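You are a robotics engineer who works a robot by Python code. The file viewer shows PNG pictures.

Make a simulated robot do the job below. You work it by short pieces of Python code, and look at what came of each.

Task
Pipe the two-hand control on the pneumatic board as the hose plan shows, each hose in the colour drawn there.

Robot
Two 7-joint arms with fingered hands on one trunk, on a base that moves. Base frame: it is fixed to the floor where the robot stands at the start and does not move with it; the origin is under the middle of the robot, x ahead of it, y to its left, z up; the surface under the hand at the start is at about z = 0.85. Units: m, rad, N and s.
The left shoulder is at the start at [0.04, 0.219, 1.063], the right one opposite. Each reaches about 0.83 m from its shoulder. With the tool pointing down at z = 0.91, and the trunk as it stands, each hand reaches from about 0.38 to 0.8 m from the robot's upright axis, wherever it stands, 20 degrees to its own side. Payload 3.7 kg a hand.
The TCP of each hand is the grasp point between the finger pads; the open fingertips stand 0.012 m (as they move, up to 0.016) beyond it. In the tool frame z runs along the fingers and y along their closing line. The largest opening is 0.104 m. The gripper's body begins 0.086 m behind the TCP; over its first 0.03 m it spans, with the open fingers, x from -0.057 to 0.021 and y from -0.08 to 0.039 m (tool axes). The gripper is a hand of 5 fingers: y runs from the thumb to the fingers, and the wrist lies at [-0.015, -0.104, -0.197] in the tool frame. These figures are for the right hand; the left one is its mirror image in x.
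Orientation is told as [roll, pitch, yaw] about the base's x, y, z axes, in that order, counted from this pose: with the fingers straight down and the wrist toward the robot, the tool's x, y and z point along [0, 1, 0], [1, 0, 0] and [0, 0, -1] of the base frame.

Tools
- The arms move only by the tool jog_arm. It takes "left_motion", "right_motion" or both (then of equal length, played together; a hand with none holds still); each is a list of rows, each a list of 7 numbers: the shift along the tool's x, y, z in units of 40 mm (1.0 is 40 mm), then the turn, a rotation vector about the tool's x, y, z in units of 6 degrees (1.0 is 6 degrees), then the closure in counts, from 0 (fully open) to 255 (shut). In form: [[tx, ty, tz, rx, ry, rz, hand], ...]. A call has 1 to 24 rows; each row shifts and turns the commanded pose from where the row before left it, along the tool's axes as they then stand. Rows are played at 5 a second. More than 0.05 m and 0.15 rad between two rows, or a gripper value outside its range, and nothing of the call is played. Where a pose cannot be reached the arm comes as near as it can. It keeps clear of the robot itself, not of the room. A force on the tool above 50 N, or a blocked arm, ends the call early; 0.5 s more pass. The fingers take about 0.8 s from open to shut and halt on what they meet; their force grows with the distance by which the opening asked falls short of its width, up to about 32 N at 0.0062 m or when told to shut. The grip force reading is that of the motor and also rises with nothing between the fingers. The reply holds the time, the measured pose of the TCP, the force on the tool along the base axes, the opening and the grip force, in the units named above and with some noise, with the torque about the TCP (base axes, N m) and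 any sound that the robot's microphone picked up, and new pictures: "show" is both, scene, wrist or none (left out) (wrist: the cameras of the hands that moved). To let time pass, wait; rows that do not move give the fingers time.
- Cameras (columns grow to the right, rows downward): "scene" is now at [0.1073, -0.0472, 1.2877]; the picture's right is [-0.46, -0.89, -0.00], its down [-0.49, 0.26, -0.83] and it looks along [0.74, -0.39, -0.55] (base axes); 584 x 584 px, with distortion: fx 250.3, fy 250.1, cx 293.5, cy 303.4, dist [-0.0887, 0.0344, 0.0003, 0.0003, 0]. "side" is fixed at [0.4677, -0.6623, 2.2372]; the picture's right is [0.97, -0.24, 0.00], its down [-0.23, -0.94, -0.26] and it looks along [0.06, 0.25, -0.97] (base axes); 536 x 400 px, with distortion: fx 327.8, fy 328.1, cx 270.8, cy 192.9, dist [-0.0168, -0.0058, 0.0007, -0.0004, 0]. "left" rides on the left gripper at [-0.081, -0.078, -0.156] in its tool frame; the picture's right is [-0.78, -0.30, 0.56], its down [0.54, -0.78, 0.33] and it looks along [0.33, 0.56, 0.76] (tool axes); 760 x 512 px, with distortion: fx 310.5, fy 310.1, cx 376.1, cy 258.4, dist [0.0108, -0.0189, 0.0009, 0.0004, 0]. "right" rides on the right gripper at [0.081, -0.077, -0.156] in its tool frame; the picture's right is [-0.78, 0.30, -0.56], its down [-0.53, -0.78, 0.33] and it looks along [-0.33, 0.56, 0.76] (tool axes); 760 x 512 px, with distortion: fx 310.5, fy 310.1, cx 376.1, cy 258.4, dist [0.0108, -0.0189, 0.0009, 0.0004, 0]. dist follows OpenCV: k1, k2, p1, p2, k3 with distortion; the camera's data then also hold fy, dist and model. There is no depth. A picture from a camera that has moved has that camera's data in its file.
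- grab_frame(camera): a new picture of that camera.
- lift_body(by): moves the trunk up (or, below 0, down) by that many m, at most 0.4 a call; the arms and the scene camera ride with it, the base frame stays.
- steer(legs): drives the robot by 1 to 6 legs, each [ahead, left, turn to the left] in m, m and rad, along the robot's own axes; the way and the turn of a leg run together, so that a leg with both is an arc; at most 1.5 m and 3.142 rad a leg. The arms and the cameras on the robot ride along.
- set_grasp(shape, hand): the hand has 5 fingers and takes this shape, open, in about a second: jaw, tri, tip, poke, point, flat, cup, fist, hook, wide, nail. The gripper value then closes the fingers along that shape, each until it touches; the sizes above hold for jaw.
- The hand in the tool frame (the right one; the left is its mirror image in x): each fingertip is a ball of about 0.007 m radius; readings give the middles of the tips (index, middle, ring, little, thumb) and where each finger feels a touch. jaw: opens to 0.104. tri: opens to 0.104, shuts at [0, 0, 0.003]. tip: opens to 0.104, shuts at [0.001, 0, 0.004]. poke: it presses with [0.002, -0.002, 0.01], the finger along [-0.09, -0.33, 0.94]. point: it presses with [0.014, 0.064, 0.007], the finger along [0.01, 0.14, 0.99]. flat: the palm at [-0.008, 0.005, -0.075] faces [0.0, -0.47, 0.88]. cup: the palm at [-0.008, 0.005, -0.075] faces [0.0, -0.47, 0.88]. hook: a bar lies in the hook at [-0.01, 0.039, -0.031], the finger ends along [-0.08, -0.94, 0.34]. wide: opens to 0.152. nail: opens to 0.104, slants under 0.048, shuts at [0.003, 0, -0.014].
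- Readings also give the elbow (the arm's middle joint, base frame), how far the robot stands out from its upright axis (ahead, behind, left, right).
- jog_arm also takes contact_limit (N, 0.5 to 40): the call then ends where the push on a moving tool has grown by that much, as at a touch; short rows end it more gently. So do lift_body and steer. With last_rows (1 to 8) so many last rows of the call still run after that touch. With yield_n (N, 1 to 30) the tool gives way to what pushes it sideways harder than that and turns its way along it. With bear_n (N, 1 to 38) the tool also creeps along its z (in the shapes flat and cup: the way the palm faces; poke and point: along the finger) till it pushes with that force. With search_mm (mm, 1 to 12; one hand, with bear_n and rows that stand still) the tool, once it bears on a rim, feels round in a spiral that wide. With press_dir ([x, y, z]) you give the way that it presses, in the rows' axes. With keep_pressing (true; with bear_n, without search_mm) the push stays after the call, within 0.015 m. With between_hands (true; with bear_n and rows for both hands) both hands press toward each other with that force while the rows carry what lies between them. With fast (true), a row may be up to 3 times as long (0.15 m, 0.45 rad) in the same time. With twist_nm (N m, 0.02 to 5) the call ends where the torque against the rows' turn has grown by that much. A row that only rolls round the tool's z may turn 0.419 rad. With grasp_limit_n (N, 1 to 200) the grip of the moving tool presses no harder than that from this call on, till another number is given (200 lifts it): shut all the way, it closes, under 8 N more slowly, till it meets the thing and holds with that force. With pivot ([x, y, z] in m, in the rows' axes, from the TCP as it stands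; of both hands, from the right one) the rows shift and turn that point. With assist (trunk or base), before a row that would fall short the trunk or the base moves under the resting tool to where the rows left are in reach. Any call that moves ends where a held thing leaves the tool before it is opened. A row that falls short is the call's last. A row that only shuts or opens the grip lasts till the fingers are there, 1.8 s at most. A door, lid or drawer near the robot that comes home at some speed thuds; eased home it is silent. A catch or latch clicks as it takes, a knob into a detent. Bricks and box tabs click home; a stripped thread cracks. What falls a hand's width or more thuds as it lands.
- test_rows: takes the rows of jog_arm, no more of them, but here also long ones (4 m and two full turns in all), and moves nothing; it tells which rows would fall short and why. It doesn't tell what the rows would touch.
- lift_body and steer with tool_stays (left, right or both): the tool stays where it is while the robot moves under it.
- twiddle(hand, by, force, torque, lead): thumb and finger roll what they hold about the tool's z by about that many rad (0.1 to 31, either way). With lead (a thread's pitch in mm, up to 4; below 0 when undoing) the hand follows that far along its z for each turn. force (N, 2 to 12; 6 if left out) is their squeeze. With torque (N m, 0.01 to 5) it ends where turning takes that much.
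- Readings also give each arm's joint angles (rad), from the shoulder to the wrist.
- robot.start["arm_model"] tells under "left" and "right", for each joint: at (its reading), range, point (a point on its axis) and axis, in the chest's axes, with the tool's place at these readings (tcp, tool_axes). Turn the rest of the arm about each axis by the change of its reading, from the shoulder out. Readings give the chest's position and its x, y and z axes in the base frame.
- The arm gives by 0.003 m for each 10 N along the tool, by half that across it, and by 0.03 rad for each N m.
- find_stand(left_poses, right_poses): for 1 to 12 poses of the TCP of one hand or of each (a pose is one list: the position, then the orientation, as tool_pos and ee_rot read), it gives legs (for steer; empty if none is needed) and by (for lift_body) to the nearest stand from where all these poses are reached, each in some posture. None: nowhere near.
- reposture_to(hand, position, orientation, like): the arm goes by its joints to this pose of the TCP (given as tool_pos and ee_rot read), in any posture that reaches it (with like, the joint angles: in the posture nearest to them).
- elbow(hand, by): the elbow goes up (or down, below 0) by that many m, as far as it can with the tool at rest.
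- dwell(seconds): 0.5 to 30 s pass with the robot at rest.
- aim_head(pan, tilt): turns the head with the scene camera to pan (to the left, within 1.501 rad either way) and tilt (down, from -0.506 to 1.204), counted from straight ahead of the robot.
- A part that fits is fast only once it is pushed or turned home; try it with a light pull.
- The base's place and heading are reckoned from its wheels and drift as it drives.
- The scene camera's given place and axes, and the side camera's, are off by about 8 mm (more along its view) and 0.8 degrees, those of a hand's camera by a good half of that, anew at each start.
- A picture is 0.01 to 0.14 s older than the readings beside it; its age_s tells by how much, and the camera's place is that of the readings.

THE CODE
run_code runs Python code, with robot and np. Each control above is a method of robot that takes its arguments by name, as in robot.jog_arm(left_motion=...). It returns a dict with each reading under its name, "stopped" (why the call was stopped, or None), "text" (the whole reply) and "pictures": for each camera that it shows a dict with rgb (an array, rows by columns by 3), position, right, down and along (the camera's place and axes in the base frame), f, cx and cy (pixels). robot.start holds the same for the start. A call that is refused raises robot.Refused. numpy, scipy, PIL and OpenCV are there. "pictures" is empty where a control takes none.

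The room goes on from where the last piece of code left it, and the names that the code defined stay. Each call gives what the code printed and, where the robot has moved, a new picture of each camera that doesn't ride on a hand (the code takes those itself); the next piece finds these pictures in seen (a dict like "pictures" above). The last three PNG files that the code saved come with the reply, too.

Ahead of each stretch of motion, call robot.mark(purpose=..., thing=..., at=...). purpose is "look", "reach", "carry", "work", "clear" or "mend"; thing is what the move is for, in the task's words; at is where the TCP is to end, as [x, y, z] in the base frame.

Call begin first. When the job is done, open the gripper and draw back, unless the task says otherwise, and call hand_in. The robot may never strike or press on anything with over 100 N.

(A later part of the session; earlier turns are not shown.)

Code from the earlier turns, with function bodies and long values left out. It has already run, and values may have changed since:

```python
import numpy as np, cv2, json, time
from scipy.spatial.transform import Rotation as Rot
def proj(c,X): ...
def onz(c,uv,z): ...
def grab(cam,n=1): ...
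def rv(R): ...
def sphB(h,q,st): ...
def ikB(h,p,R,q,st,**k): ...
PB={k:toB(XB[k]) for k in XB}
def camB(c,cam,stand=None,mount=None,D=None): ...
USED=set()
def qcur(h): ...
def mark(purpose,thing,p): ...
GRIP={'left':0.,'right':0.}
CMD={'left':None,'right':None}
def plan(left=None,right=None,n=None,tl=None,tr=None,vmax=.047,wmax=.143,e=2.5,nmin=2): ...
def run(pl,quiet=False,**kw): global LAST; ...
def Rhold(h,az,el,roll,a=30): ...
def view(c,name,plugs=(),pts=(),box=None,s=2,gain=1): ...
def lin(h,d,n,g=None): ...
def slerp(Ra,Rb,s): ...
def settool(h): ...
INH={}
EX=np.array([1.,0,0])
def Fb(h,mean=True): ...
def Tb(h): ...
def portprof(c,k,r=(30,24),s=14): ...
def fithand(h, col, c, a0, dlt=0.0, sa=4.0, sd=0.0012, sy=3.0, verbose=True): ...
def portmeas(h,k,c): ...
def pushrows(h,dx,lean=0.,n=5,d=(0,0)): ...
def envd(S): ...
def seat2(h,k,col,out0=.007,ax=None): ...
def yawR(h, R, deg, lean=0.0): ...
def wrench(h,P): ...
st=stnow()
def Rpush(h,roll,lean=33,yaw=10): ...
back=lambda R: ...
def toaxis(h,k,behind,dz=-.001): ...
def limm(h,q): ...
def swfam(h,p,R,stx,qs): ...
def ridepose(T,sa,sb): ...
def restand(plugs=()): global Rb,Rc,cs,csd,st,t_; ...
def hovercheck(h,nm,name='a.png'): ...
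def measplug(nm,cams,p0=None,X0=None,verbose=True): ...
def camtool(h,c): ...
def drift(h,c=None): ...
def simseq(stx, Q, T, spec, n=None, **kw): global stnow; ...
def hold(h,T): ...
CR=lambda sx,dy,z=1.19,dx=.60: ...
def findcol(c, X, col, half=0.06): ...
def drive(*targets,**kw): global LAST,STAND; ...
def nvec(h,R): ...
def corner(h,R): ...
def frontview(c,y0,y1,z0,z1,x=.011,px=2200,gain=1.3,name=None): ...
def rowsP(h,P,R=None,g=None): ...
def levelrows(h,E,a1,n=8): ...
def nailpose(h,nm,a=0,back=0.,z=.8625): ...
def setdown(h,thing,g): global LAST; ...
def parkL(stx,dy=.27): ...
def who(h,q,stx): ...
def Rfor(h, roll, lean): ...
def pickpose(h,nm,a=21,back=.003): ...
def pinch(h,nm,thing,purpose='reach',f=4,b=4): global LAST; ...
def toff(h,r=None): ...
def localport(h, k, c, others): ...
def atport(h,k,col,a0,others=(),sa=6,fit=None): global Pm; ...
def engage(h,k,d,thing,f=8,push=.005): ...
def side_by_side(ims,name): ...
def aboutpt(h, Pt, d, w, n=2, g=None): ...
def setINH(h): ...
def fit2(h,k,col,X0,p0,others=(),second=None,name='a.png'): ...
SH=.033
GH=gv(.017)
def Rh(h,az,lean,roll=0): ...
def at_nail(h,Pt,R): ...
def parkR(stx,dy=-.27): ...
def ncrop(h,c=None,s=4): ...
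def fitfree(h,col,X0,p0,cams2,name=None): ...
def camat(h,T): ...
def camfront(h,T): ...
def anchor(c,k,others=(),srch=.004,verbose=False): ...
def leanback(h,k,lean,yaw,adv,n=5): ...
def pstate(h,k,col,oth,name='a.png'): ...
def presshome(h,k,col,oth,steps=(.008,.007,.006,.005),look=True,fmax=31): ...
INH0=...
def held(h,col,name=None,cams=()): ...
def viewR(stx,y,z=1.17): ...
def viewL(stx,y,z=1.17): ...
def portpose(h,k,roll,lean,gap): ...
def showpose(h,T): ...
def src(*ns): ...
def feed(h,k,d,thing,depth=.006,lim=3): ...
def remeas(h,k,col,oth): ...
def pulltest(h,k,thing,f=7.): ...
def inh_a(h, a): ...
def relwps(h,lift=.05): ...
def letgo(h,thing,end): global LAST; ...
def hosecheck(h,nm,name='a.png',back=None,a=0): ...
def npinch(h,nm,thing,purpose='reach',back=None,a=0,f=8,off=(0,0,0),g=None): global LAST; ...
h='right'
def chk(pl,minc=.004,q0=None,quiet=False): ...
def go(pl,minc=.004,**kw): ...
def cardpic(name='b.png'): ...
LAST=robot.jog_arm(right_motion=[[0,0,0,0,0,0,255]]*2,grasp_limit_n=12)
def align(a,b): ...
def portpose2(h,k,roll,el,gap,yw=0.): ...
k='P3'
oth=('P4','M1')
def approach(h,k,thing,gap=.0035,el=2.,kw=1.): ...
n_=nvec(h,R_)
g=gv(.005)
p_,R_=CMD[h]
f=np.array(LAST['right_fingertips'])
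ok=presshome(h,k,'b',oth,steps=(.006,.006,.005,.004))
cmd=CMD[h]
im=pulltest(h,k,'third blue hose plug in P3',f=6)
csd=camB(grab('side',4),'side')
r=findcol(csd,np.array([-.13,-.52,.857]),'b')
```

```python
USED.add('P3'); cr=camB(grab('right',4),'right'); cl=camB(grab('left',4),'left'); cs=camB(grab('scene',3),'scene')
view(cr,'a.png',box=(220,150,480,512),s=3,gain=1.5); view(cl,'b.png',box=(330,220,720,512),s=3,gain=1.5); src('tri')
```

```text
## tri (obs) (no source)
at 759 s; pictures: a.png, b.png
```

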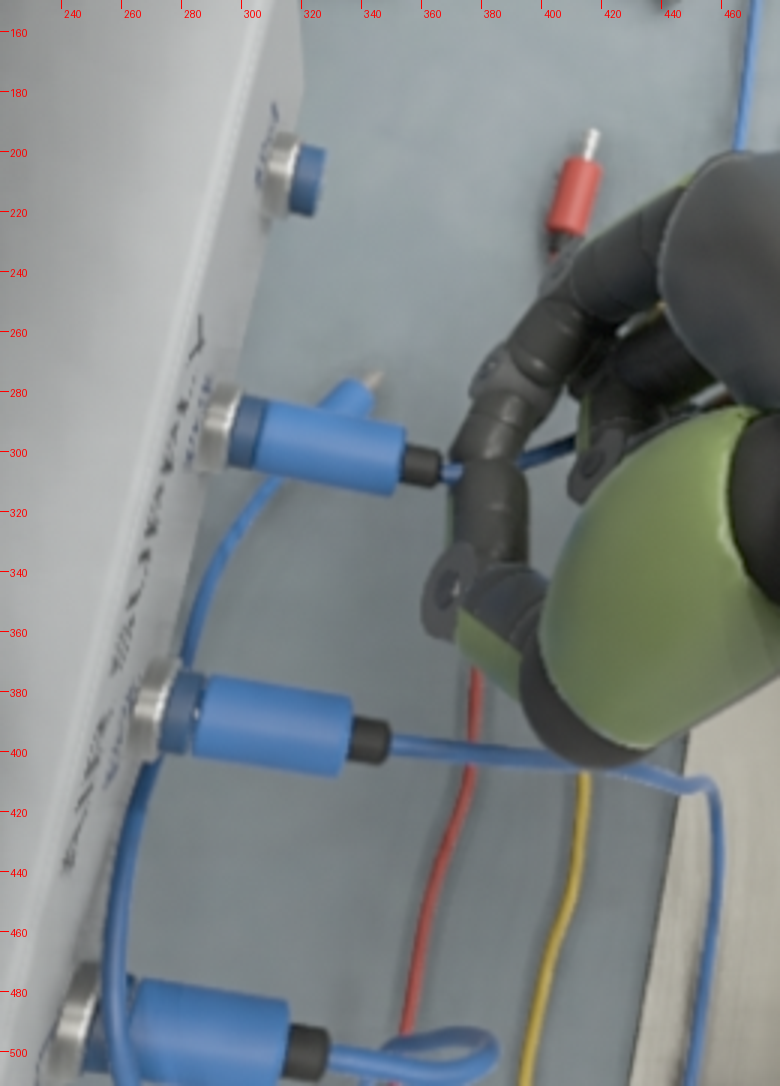

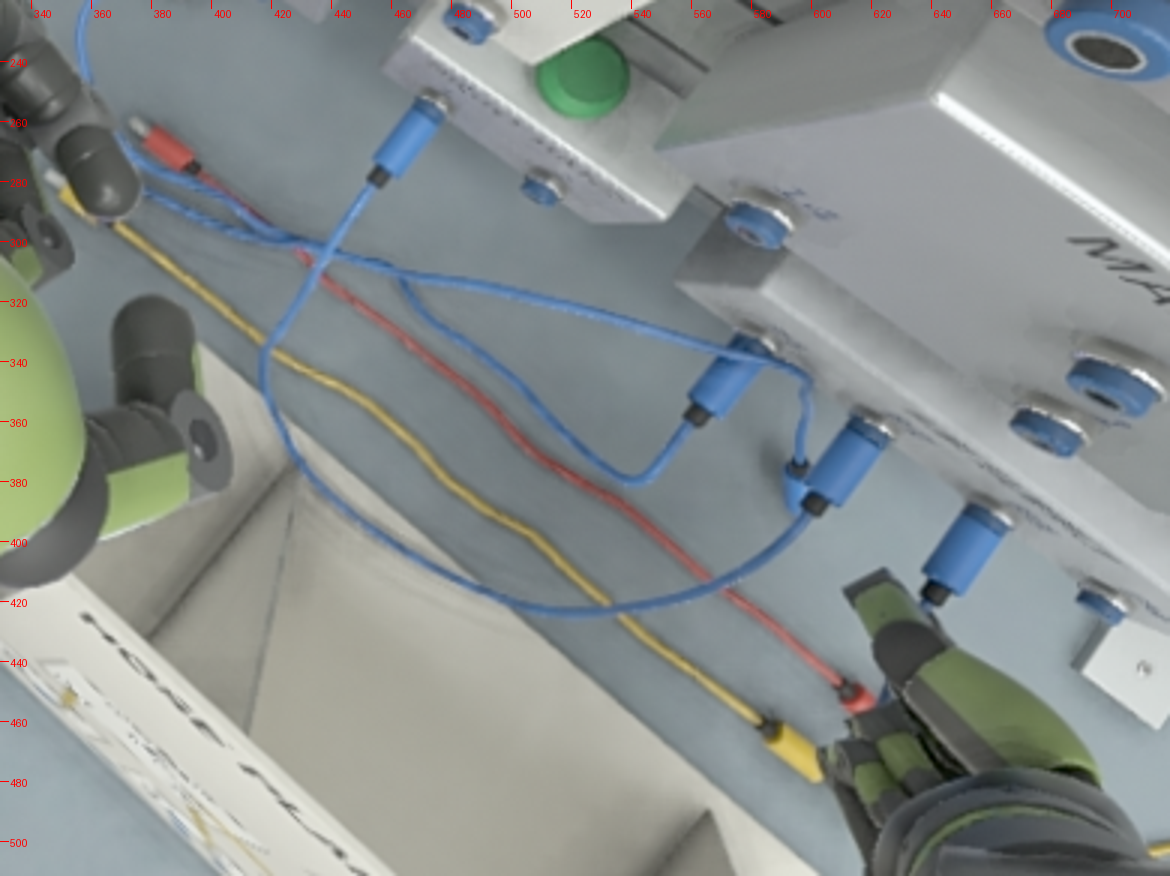

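```python
nose=onz(cr,(346,274),.853); print('nose',nose, proj(cl,nose))
for z in (.87,.88,.89,.9): B_=onz(cl,(595,375),z); print(z,B_.round(3),proj(cr,B_).round(0),'len %.3f'%np.linalg.norm(B_-nose))
for nm in ('r3b','y2b'): measplug(nm,[cl,cr] if nm=='r3b' else [cl])
def ikq(h,T,q,stx):
    r=ikB(h,T[0],T[1],np.array(q),stx); return r if not isinstance(r,tuple) else r[0]
print(ikB('right',*CMD['right'],qcur('right'),st))
```

```text
nose [-0.022 -0.156  0.853] [[598.467 395.411]]
0.87 [-0.004 -0.126  0.87 ] [[320. 300.]] len 0.039
0.88 [-0.005 -0.12   0.88 ] [[320. 307.]] len 0.048
0.89 [-0.007 -0.115  0.89 ] [[320. 314.]] len 0.058
0.9 [-0.009 -0.109  0.9  ] [[320. 322.]] len 0.068
r3b [ -75.  -228.6  857. ] az -95.3 moved 3.4
y2b [-111.7 -208.6  857. ] az -90.5 moved 4.0
(array([ 1.344,  0.163, -1.334,  0.973, -2.247,  1.676, -0.441]), np.float64(5.3895952744317926e-05))
at 759 s; pictures: none, as the robot has not moved
```

```python
def poseinfo(h,T,stx,q0):
    q,e=ikB(h,T[0],T[1],np.array(q0),stx); S=sphB(h,q,stx); d=envd(S); d['err']=e; d['lim']=limm(h,q); return q,S,d
def plugobst(S,ks):
    X=S[:,:3]; return min((np.linalg.norm(X-np.c_[np.clip(X[:,0],-.04,0),np.full(len(X),PB[k_][1]),np.full(len(X),PB[k_][2])],axis=1)-S[:,3]-.007).min() for k_ in ks)
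qR0=[1.15,.45,-1.45,1.08,-2.2,.65,-2.2]
for name,Pt,azs in (('b2',np.array([-.014,-.141,.864]),(60,75,90)),('r3b',np.array([-.075,-.229,.8625]),(85,)),('y2b',np.array([-.112,-.209,.8625]),(90,))):
    for sy in (-.2,-.38):
        stx=(-.695,sy,0.,st[3]); res_=[]
        for az in azs:
            for a in (20,30,40,50,60):
                for ro in ((-15,0,15) if name=='b2' else (0,)):
                    R=Rhold('right',az,0,ro,a); T_=(at_nail('right',Pt,R),R); q,S,d=poseinfo('right',T_,stx,qR0); ob=plugobst(S,['P2','P3','P4'])
                    tz=np.sort(S[:,2]-S[:,3])
                    if d['err']<.002: res_.append((round(min(d['card'],d['gus'],d['board'],ob),3),az,a,ro,'card %.3f gus %.3f board %.3f plugs %.3f lim %.2f'%(d['card'],d['gus'],d['board'],ob,d['lim']),q.round(2)))
        res_.sort(key=lambda r:-r[0]); print(name,sy)
        for r in res_[:5]: print('   ',*r)
```

```text
b2 -0.2
    0.002 90 50 -15 card 0.002 gus 0.009 board 0.016 plugs 0.042 lim 0.37 [ 1.16 -0.03 -2.14  0.45 -1.94 -0.32 -1.64]
    -0.003 75 60 15 card -0.003 gus 0.001 board 0.020 plugs 0.050 lim 0.40 [ 0.98 -0.   -1.13  0.52 -1.65  0.33 -2.34]
    -0.015 75 60 0 card -0.003 gus -0.015 board 0.023 plugs 0.056 lim 0.45 [ 0.96  0.05 -1.32  0.63 -2.24  0.04 -1.77]
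    -0.015 90 40 0 card -0.015 gus 0.016 board 0.019 plugs 0.027 lim 0.22 [ 1.08 -0.05 -1.24  0.43 -1.61  0.41 -2.78]
    -0.016 75 50 15 card -0.016 gus 0.007 board 0.019 plugs 0.033 lim 0.37 [ 1.06 -0.03 -1.21  0.5  -1.85  0.45 -2.17]
b2 -0.38
r3b -0.2
    0.052 85 60 0 card 0.054 gus 0.052 board 0.072 plugs 0.108 lim 0.15 [ 0.78  0.4  -1.11  1.05 -1.36  0.23 -2.85]
    0.043 85 50 0 card 0.043 gus 0.052 board 0.066 plugs 0.102 lim 0.81 [ 0.92  0.45 -1.34  1.14 -2.06  0.25 -2.06]
    0.025 85 40 0 card 0.025 gus 0.050 board 0.061 plugs 0.092 lim 0.53 [ 0.96  0.43 -1.33  1.19 -2.33  0.44 -1.88]
    0.003 85 30 0 card 0.003 gus 0.038 board 0.057 plugs 0.080 lim 0.43 [ 1.03  0.4  -1.39  1.22 -2.43  0.62 -1.81]
    -0.013 85 20 0 card -0.013 gus 0.021 board 0.054 plugs 0.068 lim 0.38 [ 1.09  0.34 -1.45  1.21 -2.48  0.79 -1.81]
r3b -0.38
    0.052 85 60 0 card 0.054 gus 0.052 board 0.072 plugs 0.108 lim 0.37 [ 0.92 -0.03 -1.35  0.72 -2.34  0.08 -1.74]
    0.043 85 50 0 card 0.043 gus 0.052 board 0.066 plugs 0.102 lim 0.31 [ 0.94 -0.04 -1.3   0.78 -2.55  0.31 -1.67]
    0.028 85 40 0 card 0.028 gus 0.050 board 0.061 plugs 0.092 lim 0.28 [ 1.   -0.07 -1.35  0.79 -2.58  0.49 -1.65]
    0.004 85 30 0 card 0.004 gus 0.038 board 0.057 plugs 0.080 lim 0.27 [ 1.06 -0.13 -1.41  0.75 -2.56  0.64 -1.7 ]
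    -0.013 85 20 0 card -0.013 gus 0.021 board 0.054 plugs 0.068 lim 0.17 [ 1.12 -0.23 -1.45  0.63 -2.53  0.77 -1.78]
y2b -0.2
    0.015 90 50 0 card 0.015 gus 0.015 board 0.094 plugs 0.096 lim 0.76 [ 0.9   0.48 -1.36  1.27 -2.11  0.26 -2.04]
    0.015 90 60 0 card 0.026 gus 0.015 board 0.098 plugs 0.103 lim 0.19 [ 0.76  0.45 -1.17  1.18 -1.39  0.23 -2.81]
    0.005 90 40 0 card 0.005 gus 0.014 board 0.090 plugs 0.086 lim 0.50 [ 0.93  0.47 -1.35  1.32 -2.36  0.46 -1.87]
    -0.02 90 30 0 card -0.020 gus 0.013 board 0.088 plugs 0.076 lim 0.39 [ 1.    0.43 -1.4   1.35 -2.47  0.64 -1.8 ]
    -0.041 90 20 0 card -0.041 gus -0.002 board 0.086 plugs 0.066 lim 0.34 [ 1.06  0.38 -1.46  1.36 -2.52  0.82 -1.79]
y2b -0.38
    0.015 90 50 0 card 0.015 gus 0.015 board 0.094 plugs 0.096 lim 0.29 [ 0.91 -0.   -1.32  0.92 -2.57  0.34 -1.67]
    0.015 90 60 0 card 0.026 gus 0.015 board 0.098 plugs 0.103 lim 0.41 [ 0.88  0.01 -1.35  0.86 -2.39  0.12 -1.74]
    0.008 90 40 0 card 0.008 gus 0.014 board 0.090 plugs 0.086 lim 0.26 [ 0.97 -0.04 -1.38  0.94 -2.61  0.52 -1.65]
    -0.018 90 30 0 card -0.018 gus 0.013 board 0.088 plugs 0.076 lim 0.26 [ 1.03 -0.09 -1.43  0.91 -2.6   0.69 -1.68]
    -0.041 90 20 0 card -0.041 gus -0.002 board 0.086 plugs 0.066 lim 0.23 [ 1.09 -0.18 -1.48  0.83 -2.58  0.83 -1.74]
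at 759 s; pictures: none, as the robot has not moved
```

```python
INH['left']=INH0['left']; h='left'
Q={x:qcur(x) for x in ('left','right')}; T={x:CMD[x] for x in Q}
for sy in (-.32,-.36):
    stx=(-.695,sy,0.,st[3]); print('--- stand',sy)
    TR=parkR(st,-.27); Qa,Ta=simseq(st,Q,T,dict(right=relwps('right')+[TR+(GH,)]))
    T1={x:ridepose(Ta[x],st,stx) for x in T}
    G,R=nailpose('left','b4b',back=SH)
    Q2,T2=simseq(stx,Qa,T1,dict(left=[(np.array([-.10,-.36,1.17]),slerp(T1['left'][1],R,.55),GH),(G+[0,0,.16],R,GH),(G+[0,0,.022],R,GH)]))
    Tp=portpose2('left','M1',28,6,.02)
    Q3,T3=simseq(stx,Q2,T2,dict(left=[(G+[0,.01,.12],R,255),(np.array([-.10,-.40,1.14]),slerp(R,Tp[1],.25),255),(np.array([-.095,-.2,1.16]),slerp(R,Tp[1],.7),255),(Tp[0]+[-.005,-.02,.02],Tp[1],255),(Tp[0],Tp[1],255)]))
    Q4,T4=simseq(stx,Q3,T3,dict(right=[viewR(stx,-.33,1.22)+(GH,)]))
showpose('left',Tp)
```

```text
--- stand -0.32
rows 9
right card 0.021 gus 0.073 board 0.005 table 0.111 wall 0.112 other 0.161 chest 0.115 -err -0.000 lim 0.149
    {'r': ([1.63, 0.79, -1.09, 1.44, -1.91, 1.82, -1.27], 68)}
rows 17
left card 0.065 gus 0.108 board 0.068 table 0.009 wall 0.174 other 0.024 chest 0.047 -err -0.010 lim 0.035
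    {'l': ([1.17, -0.37, -1.51, 0.66, -2.6, 1.17, -1.8], 72)}
rows 22
left card 0.036 gus 0.116 board 0.022 table 0.018 wall 0.129 other 0.028 chest 0.050 -err -0.008 lim 0.035
    {'l': ([1.36, 0.61, -0.97, 1.23, -2.17, 1.83, -1.07], 61)}
rows 8
right card 0.129 gus 0.263 board 0.103 table 0.334 wall 0.194 other 0.205 chest 0.117 -err -0.000 lim 0.131
    {'r': ([1.73, 0.18, -1.17, 1.22, -1.95, 1.86, -0.97], 74)}
--- stand -0.36
rows 9
right card 0.021 gus 0.073 board 0.005 table 0.111 wall 0.112 other 0.161 chest 0.115 -err -0.000 lim 0.149
    {'r': ([1.63, 0.79, -1.09, 1.44, -1.91, 1.82, -1.27], 68)}
rows 17
left card 0.066 gus 0.125 board 0.068 table 0.008 wall 0.174 other 0.048 chest 0.065 -err -0.000 lim 0.144
    {'l': ([1.3, -0.26, -1.79, 0.82, -2.34, 1.13, -1.67], 92)}
rows 22
left card 0.036 gus 0.128 board 0.022 table 0.016 wall 0.129 other 0.059 chest 0.067 -err -0.000 lim 0.153
    {'l': ([1.55, 0.74, -1.32, 1.19, -1.92, 1.65, -1.08], 78)}
rows 9
right card 0.129 gus 0.263 board 0.103 table 0.334 wall 0.194 other 0.205 chest 0.104 -err -0.000 lim 0.130
    {'r': ([1.75, 0.07, -1.18, 1.12, -1.96, 1.85, -0.95], 75)}
   camera [-0.036 -0.033  1.266] at engagement x -0.011 plug dir [0.995 0.    0.105]
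at 759 s; pictures: none, as the robot has not moved
```

```python
TR=parkR(st,-.33); letgo('right','third blue hose at P3',TR[0])
go(plan(right=relwps('right')+[TR+(GH,)]),quiet=True)
mark('reach','free end of the third blue hose',G+[0,0,.022]); drive((-.695,-.36,0.)); restand()
r=findcol(csd,PB['b4b'],'b'); measplug('b4b',[csd,cs],X0=r[0]); view(cs,'a.png',s=1.8)
```

```text
rows 10
right card 0.021 gus 0.075 board 0.002 table 0.111 wall 0.109 other 0.164 chest 0.116 -err -0.000 lim 0.149
stand [-0.694 -0.364 -0.011  1.236] None []
  stand fit n 23 shift [-0.7  1.5  1. ] rms 0.21
  st [-0.694 -0.363 -0.01   1.236]
b4b [-117.1 -521.8  857. ] az -82.7 moved 1.9
at 767 s; pictures: scene, side, a.png
```

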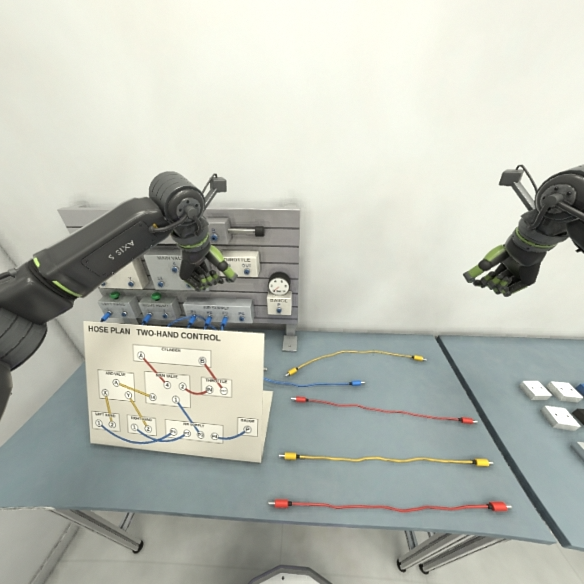

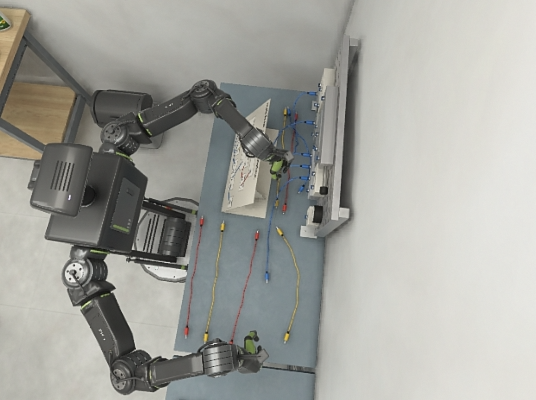

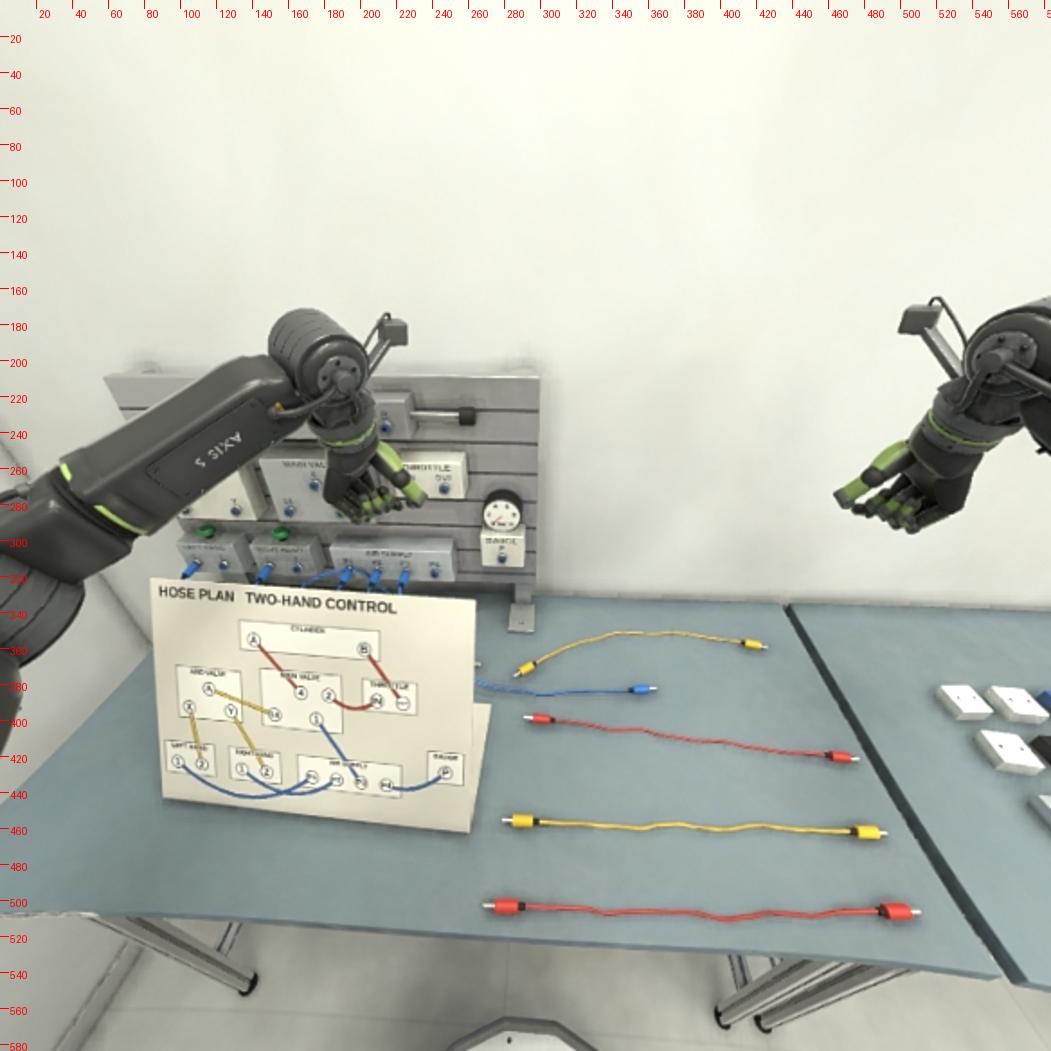

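```python
h='left'; settool('left'); settool('right'); G,R=nailpose('left','b4b',back=SH); mark('reach','free end of the third blue hose',G+[0,0,.022])
pl=plan(left=[(np.array([-.10,-.37,1.16]),slerp(CMD['left'][1],R,.55),GH),(G+[0,.005,.15],R,GH),(G+[0,0,.022],R,GH)]); go(pl); hosecheck(h,'b4b')
```

```text
rows 16
left card 0.066 gus 0.125 board 0.068 table 0.008 wall 0.174 other 0.112 chest 0.067 -err -0.000 lim 0.163
  ! left joints allow a turn about the tool's z of: [0.873, -0.349]
l p [-122.8 -487.7  873.3] F [ 0.2 -0.6 -0.8] T [ 0.02 -0.02 -0.02] w 0.0185 gf 0 q [ 1.29 -0.22 -1.74  0.88 -2.4   1.2  -1.65] sw 89 dev [-0.5 -0.1  3.5] 0.2deg
b4b [-115.8 -523.4  856.9] az -82.1 moved 2.1
  to go [  0.9  -1.6 -25.9] turn 0.6
at 771 s; pictures: scene, side, a.png
```

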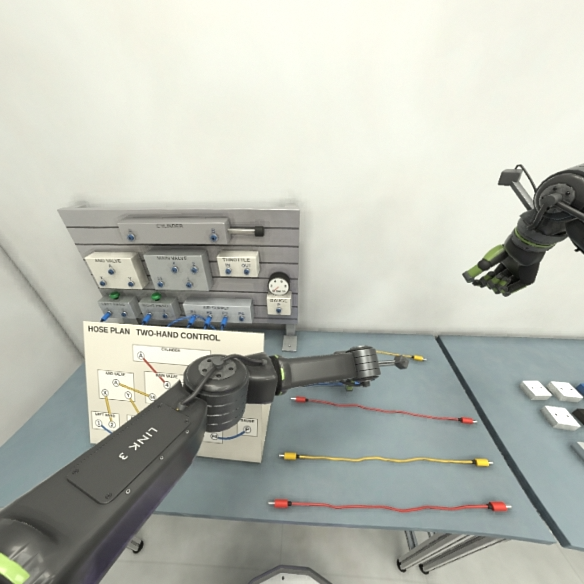

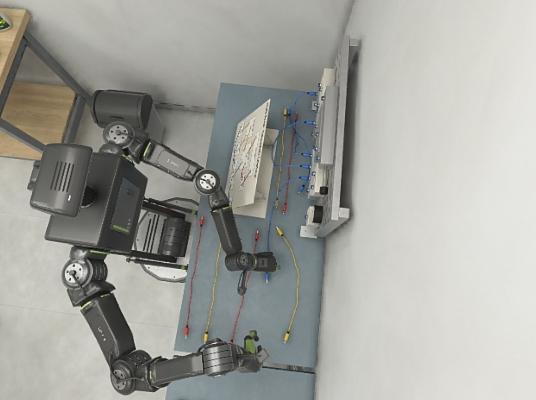

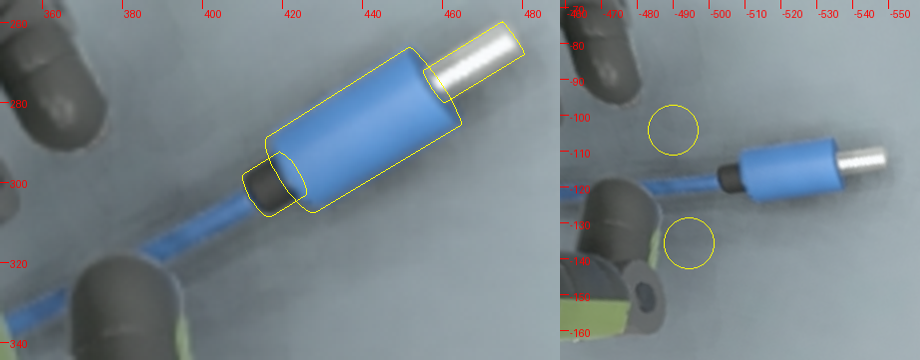

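```python
def gripinfo(h):
    f=np.array(LAST[h+'_fingertips']); print('   sep %.1f gf %.1f'%((f[0,1]-f[4,1])*1000,LAST[h+'_gripper_force']),'touch',LAST.get(h+'_touch'))
c_=npinch(h,'b4b','free end of the third blue hose'); gripinfo(h); ncrop(h,c_).save('b.png')
k='M1'; oth=('M2','M4','M14'); Tp=portpose2(h,k,28,6,.02); mark('carry','third blue hose plug to M1',Tp[0]); p_,R_=CMD[h]
go(plan(left=[(p_+[0,.002,.012],R_,255),(p_+[0,.012,.09],R_,255)],n=6),quiet=True); held(h,'b','a.png'); gripinfo(h)
```

```text
down: [857.1 859. ] [-0.3  1.8 -0.4] stopped  shut: [855.8 857.1] [0.2 0.3 1.6] gf 7.8
   sep 12.0 gf 7.8 touch [[-0.0084, 0.0067, -0.0068], None, None, None, None]
rows 6
left card 0.062 gus 0.111 board 0.136 table -0.013 wall 0.196 other 0.151 chest 0.063 -err -0.000 lim 0.157
  plug in tool [-33.1  -5.2  -6. ] a 11.8 yaw -8.0 boot end - pads [-7.9 -2.  -0.3] [110]
   sep 12.0 gf 7.9 touch None
at 778 s; pictures: scene, side, b.png, a.png
```

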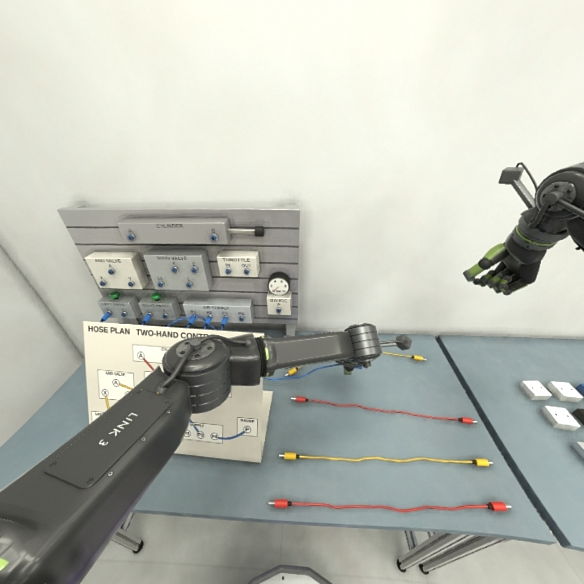

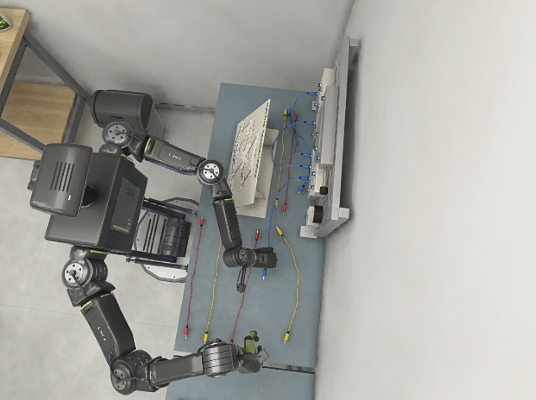

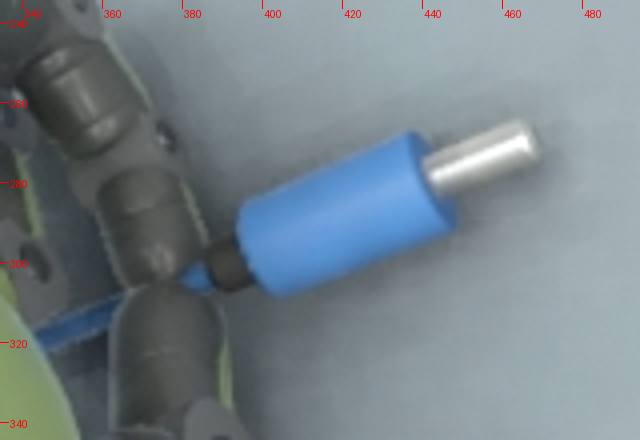

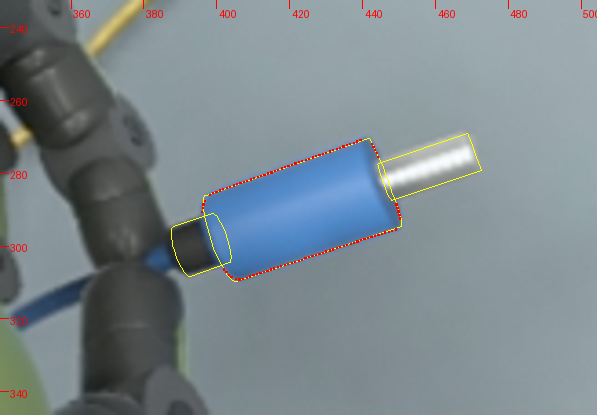

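```python
p_,R_=CMD[h]; Tp=portpose2(h,k,28,4,.02); showpose(h,Tp); TV=viewR(st,-.32,1.24); cv_=camat('right',TV); print(proj(cv_,PB[k]),cv_['position'])
pl=plan(left=[(np.array([-.11,-.41,1.10]),slerp(R_,Tp[1],.2),255),(np.array([-.10,-.27,1.17]),slerp(R_,Tp[1],.55),255),(np.array([-.095,-.12,1.15]),slerp(R_,Tp[1],.9),255),(Tp[0]+[-.005,-.015,.015],Tp[1],255),(Tp[0],Tp[1],255)],right=[(CMD['right'][0]+[0,.04,.02],CMD['right'][1],GH),TV+(GH,)],tr=[.45,1])
go(pl); view(camB(grab('right',2),'right'),'b.png',s=1.3,gain=1.4); d=remeas(h,k,'b',oth); print(INH[h])
```

```text
camera [-0.031 -0.026  1.265] at engagement x -0.006 plug dir [0.998 0.    0.07 ]
[[ 58.764 398.502]] [-0.097 -0.315  1.431]
rows 22
left card 0.032 gus 0.131 board 0.016 table 0.081 wall 0.123 other 0.127 chest 0.083 -err -0.000 lim 0.049
right card 0.144 gus 0.279 board 0.100 table 0.333 wall 0.193 other 0.127 chest 0.093 -err -0.000 lim 0.142
  ! left joints allow a turn about the tool's z of: [1.745, -0.698]
  ! right joints allow a turn about the tool's z of: [0.349, -1.92]
l p [ -75.4  -43.9 1084.9] F [ 0.3  0.7 -0.6] T [ 0.    0.   -0.03] w 0.0003 gf 8 q [ 1.64  0.72 -1.46  1.15 -1.82  1.68 -0.92] sw 84 dev [-0.1 -1.   2.8] 0.2deg
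r p [-113.7 -317.5 1246.4] F [-0.8 -0.1 -0.7] T [ 0.02 -0.02  0.01] w 0.0185 gf 0 q [ 1.92  0.02 -1.37  0.98 -1.75  1.75 -0.96] sw 89 dev [0.8 2.5 6.4] 0.1deg
   2-view: tip->port [18.5 -4.2 -8.8] dir [0.975 0.097 0.202] edges [116, 54] tips-plug [-28.9  -1.9  -7.4]
(array([-0.034, -0.005, -0.01 ]), array([-0.992, -0.119,  0.039]))
at 784 s; pictures: scene, side, b.png, a.png
```

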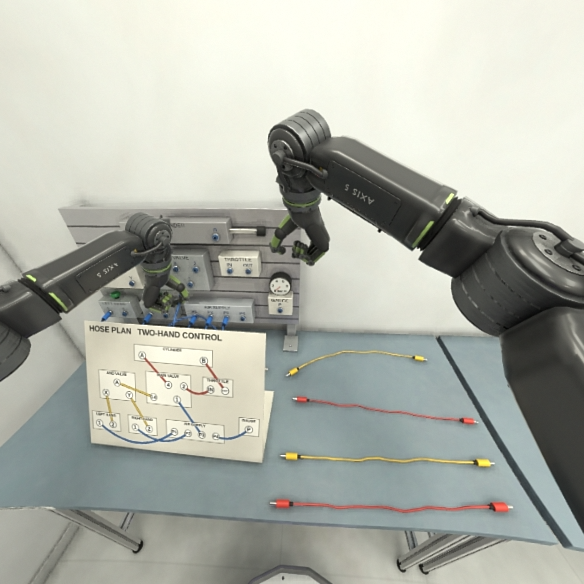

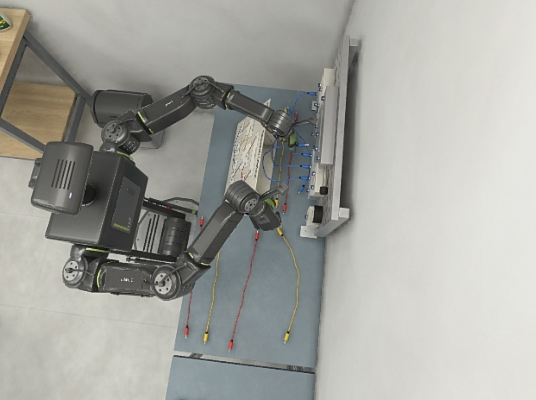

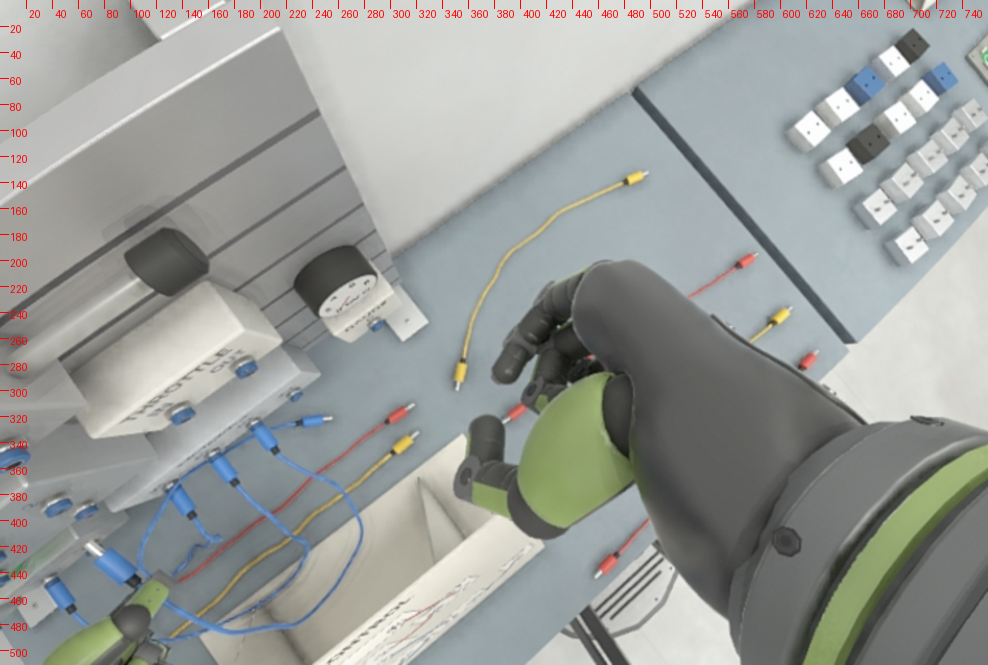

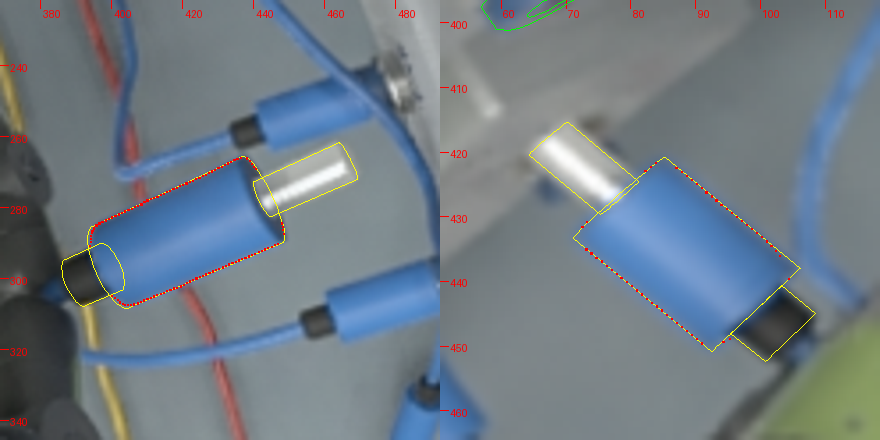

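```python
approach(h,k,'third blue hose plug to M1',el=11.5); d=remeas(h,k,'b',oth); print(Fb(h),camfront(h,CMD[h]))
cr=camB(grab('right',3),'right'); view(cr,'b.png',box=(0,200,160,480),s=3,gain=1.4,pts=[camfront(h,CMD[h])])
```

```text
camera [-0.013 -0.033  1.258] at engagement x -0.004 plug dir [0.98  0.    0.199]
rows 3
left card 0.039 gus 0.130 board -0.002 table 0.208 wall 0.105 other 0.179 chest 0.175 -err -0.000 lim 0.352
   2-view: tip->port [2.3 0.2 2.2] dir [ 0.981 -0.002  0.196] edges [107, 51] tips-plug [-31.1  -0.1  -6.5]
[ 0.1 -0.4 -0.5] [-0.013 -0.034  1.257]
at 785 s; pictures: scene, side, a.png, b.png
```

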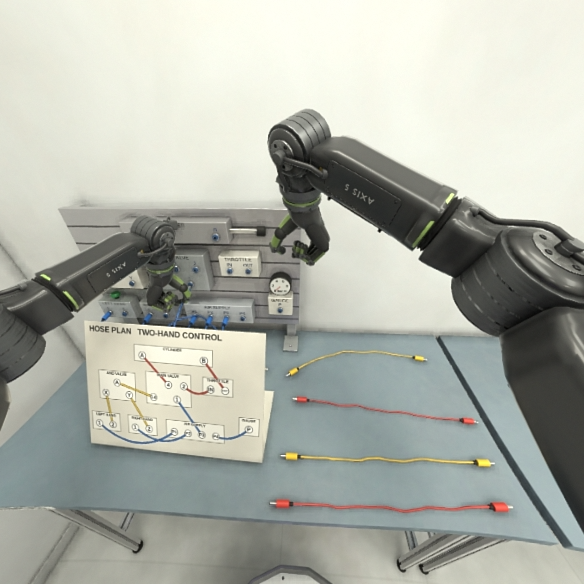

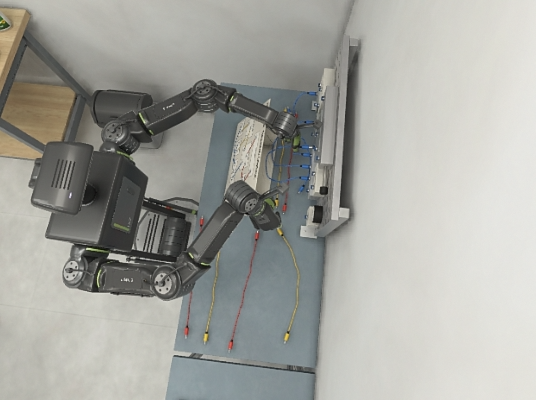

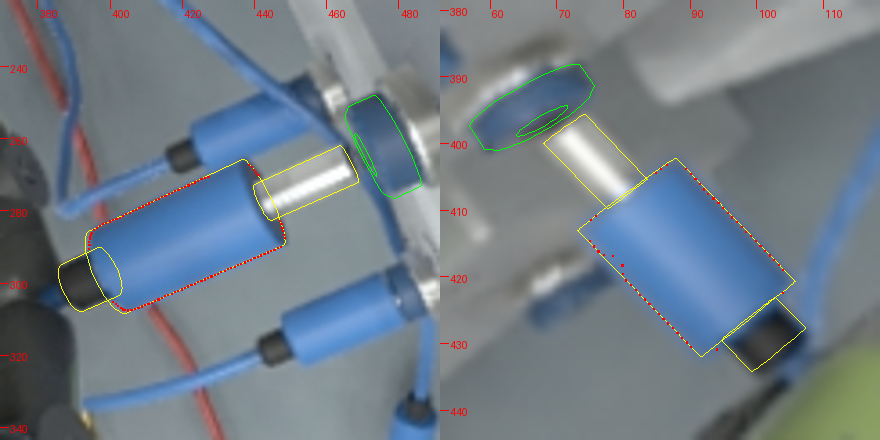

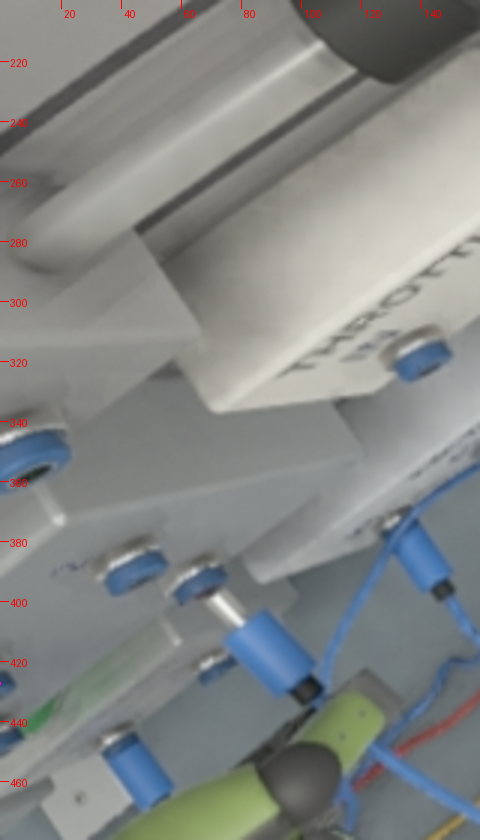

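```python
def feed(h,k,d,thing,depth=.006,lim=3):
    p0=CMD[h][0]; L=d[0]+depth; n=max(3,int(np.ceil(L/.0013))); S=np.linspace(0,L,n+1)[1:]; sl=fit2.p[2]/fit2.p[0]; sy=fit2.p[1]/fit2.p[0]
    P=[p0+np.array([s,d[1]+.7*sy*max(0,s-d[0]),d[2]+.7*sl*max(0,s-d[0])]) for s in S]
    if np.linalg.norm(d[1:])>.0008: P=[p0+np.r_[0,d[1:]]]+P
    mark('work',thing,P[-1]); return run(rowsP(h,P),contact_limit=lim,quiet=True)
feed(h,k,d,'third blue hose plug into M1',depth=.0035); print(Fb(h)); d=remeas(h,k,'b',oth); print(camfront(h,CMD[h]))
```

```text
[-0.3  0.1 -0.1]
   2-view: tip->port [-1.5 -0.1  0.1] dir [0.984 0.015 0.179] edges [102, 51] tips-plug [-30.7   0.8  -6.4]
[-0.009 -0.033  1.259]
at 786 s; pictures: scene, side, a.png
```

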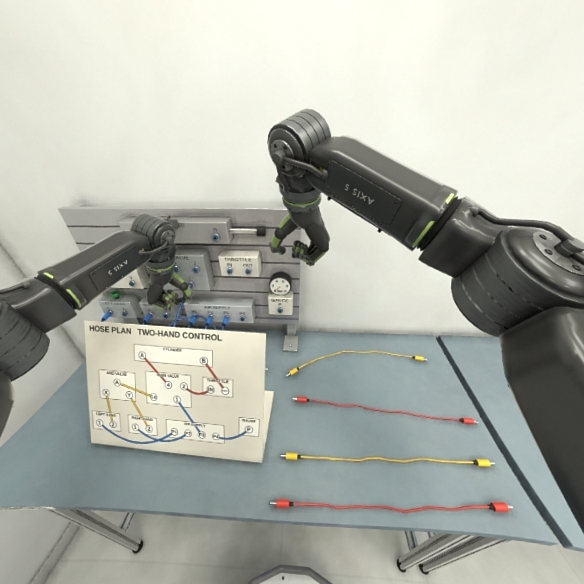

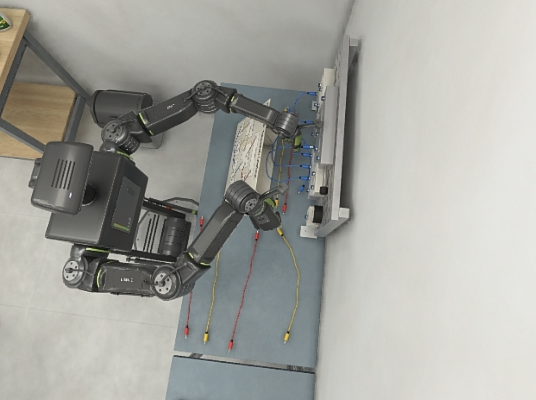

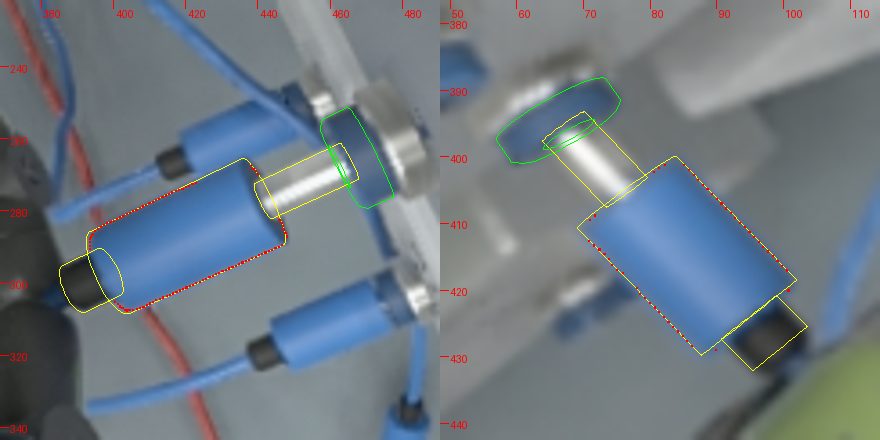

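```python
def leanback(h,k,lean,yaw,adv,n=5):
    B=fit2.X-fit2.p*.021; p,R=CMD[h]; w=rv(yawR(h,R,yaw,lean)@R.T); S=np.linspace(0,1,n+1)[1:]; Qs=[Rot.from_rotvec(w*s).as_matrix() for s in S]
    return rowsP(h,[B+np.r_[adv*s**.8,(PB[k]-B)[1:]*.8*s]+Q@(p-B) for s,Q in zip(S,Qs)],[Q@R for Q in Qs])
def look2(h,k,col,oth):
    cmd=CMD[h]; d=fit2(h,k,col,fit2.X,fit2.p,oth); CMD[h]=cmd; print('  ',wrench(h,PB[k])); gripinfo(h); return d
mark('work','third blue hose plug into M1',CMD[h][0]+EX*.02)
pl=leanback(h,k,11,0,.007); print([camfront(h,T_)[0] for T_ in zip(pl[h]['P'],pl[h]['R'])]); chk(pl)
run(pl,quiet=True,grasp_limit_n=24); d=look2(h,k,'b',oth)
```

```text
[np.float64(-0.0092), np.float64(-0.0132), np.float64(-0.0178), np.float64(-0.0225), np.float64(-0.0274), np.float64(-0.0323)]
rows 5
left card 0.049 gus 0.134 board -0.001 table 0.210 wall 0.106 other 0.174 chest 0.176 -err -0.000 lim 0.400
   2-view: tip->port [-3.5 -0.3 -1.5] dir [ 0.995 -0.022  0.1  ] edges [69, 53] tips-plug [-26.7  -1.3  -5. ]
   (array([-5.6, -0.3, -0.7]), array([-0.003, -0.021,  0.026]))
   sep 8.1 gf 24.0 touch None
at 788 s; pictures: scene, side, a.png
```

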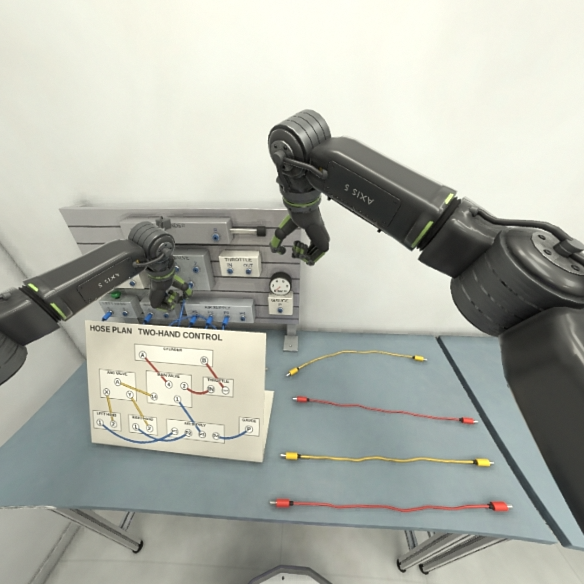

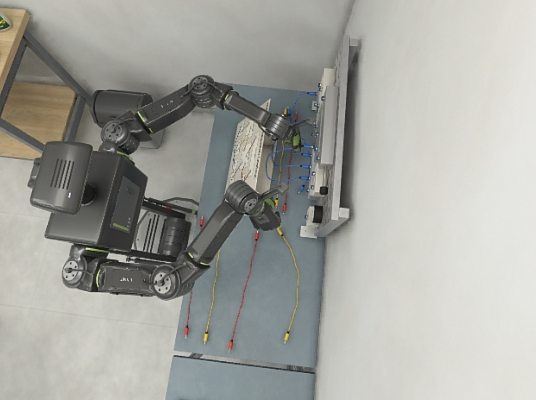

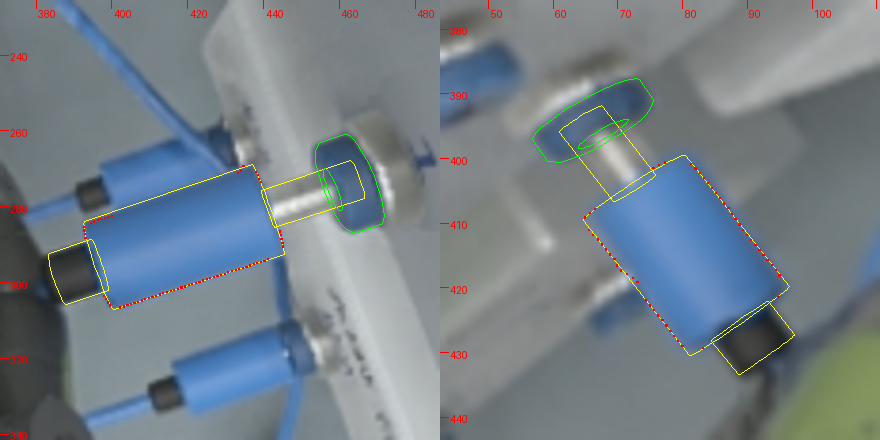

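```python
cl=camB(grab('left',6),'left'); cr=camB(grab('right',8),'right')
side_by_side([view(cl,None,box=(425,250,485,300),s=10,gain=1.3),view(cr,None,box=(50,382,86,412),s=16.6,gain=1.3)],'b.png'); d=look2(h,k,'b',oth)
```

```text
2-view: tip->port [-3.5 -0.2 -0.9] dir [ 0.997 -0.023  0.079] edges [67, 54] tips-plug [-26.7  -1.3  -4.9]
   (array([-5.6, -0.3, -0.7]), array([-0.003, -0.021,  0.026]))
   sep 8.1 gf 24.0 touch None
at 788 s; pictures: b.png, a.png
```

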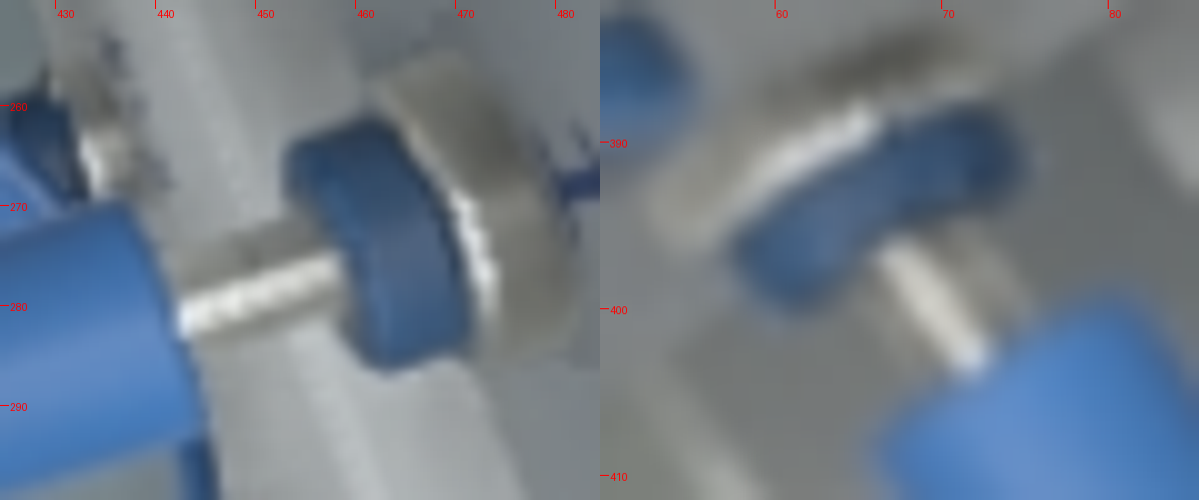

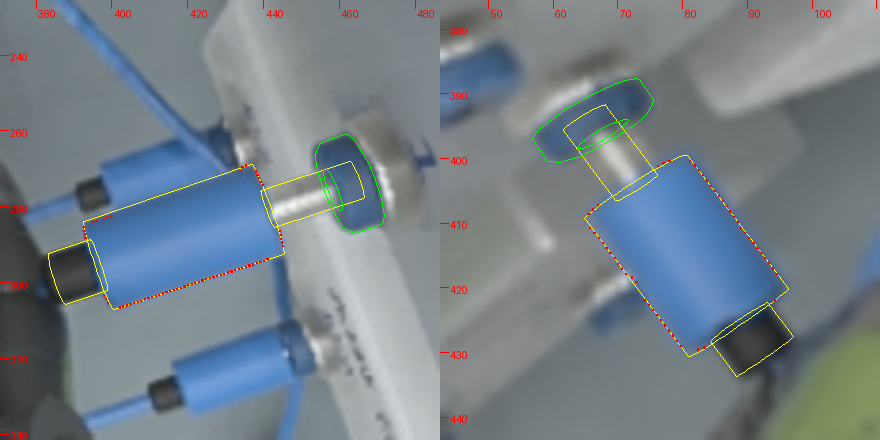

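```python
run(lin(h,[.002,.0003,.004],2),quiet=True); d=look2(h,k,'b',oth)
```

```text
2-view: tip->port [-4.9 -0.6 -7.5] dir [ 0.999 -0.034  0.005] edges [63, 7] tips-plug [-27.7  -0.8  -9.8]
   (array([-3.8, -0.9, -0.3]), array([ 0.006, -0.03 ,  0.033]))
   sep 8.1 gf 23.9 touch None
at 789 s; pictures: scene, side, a.png
```

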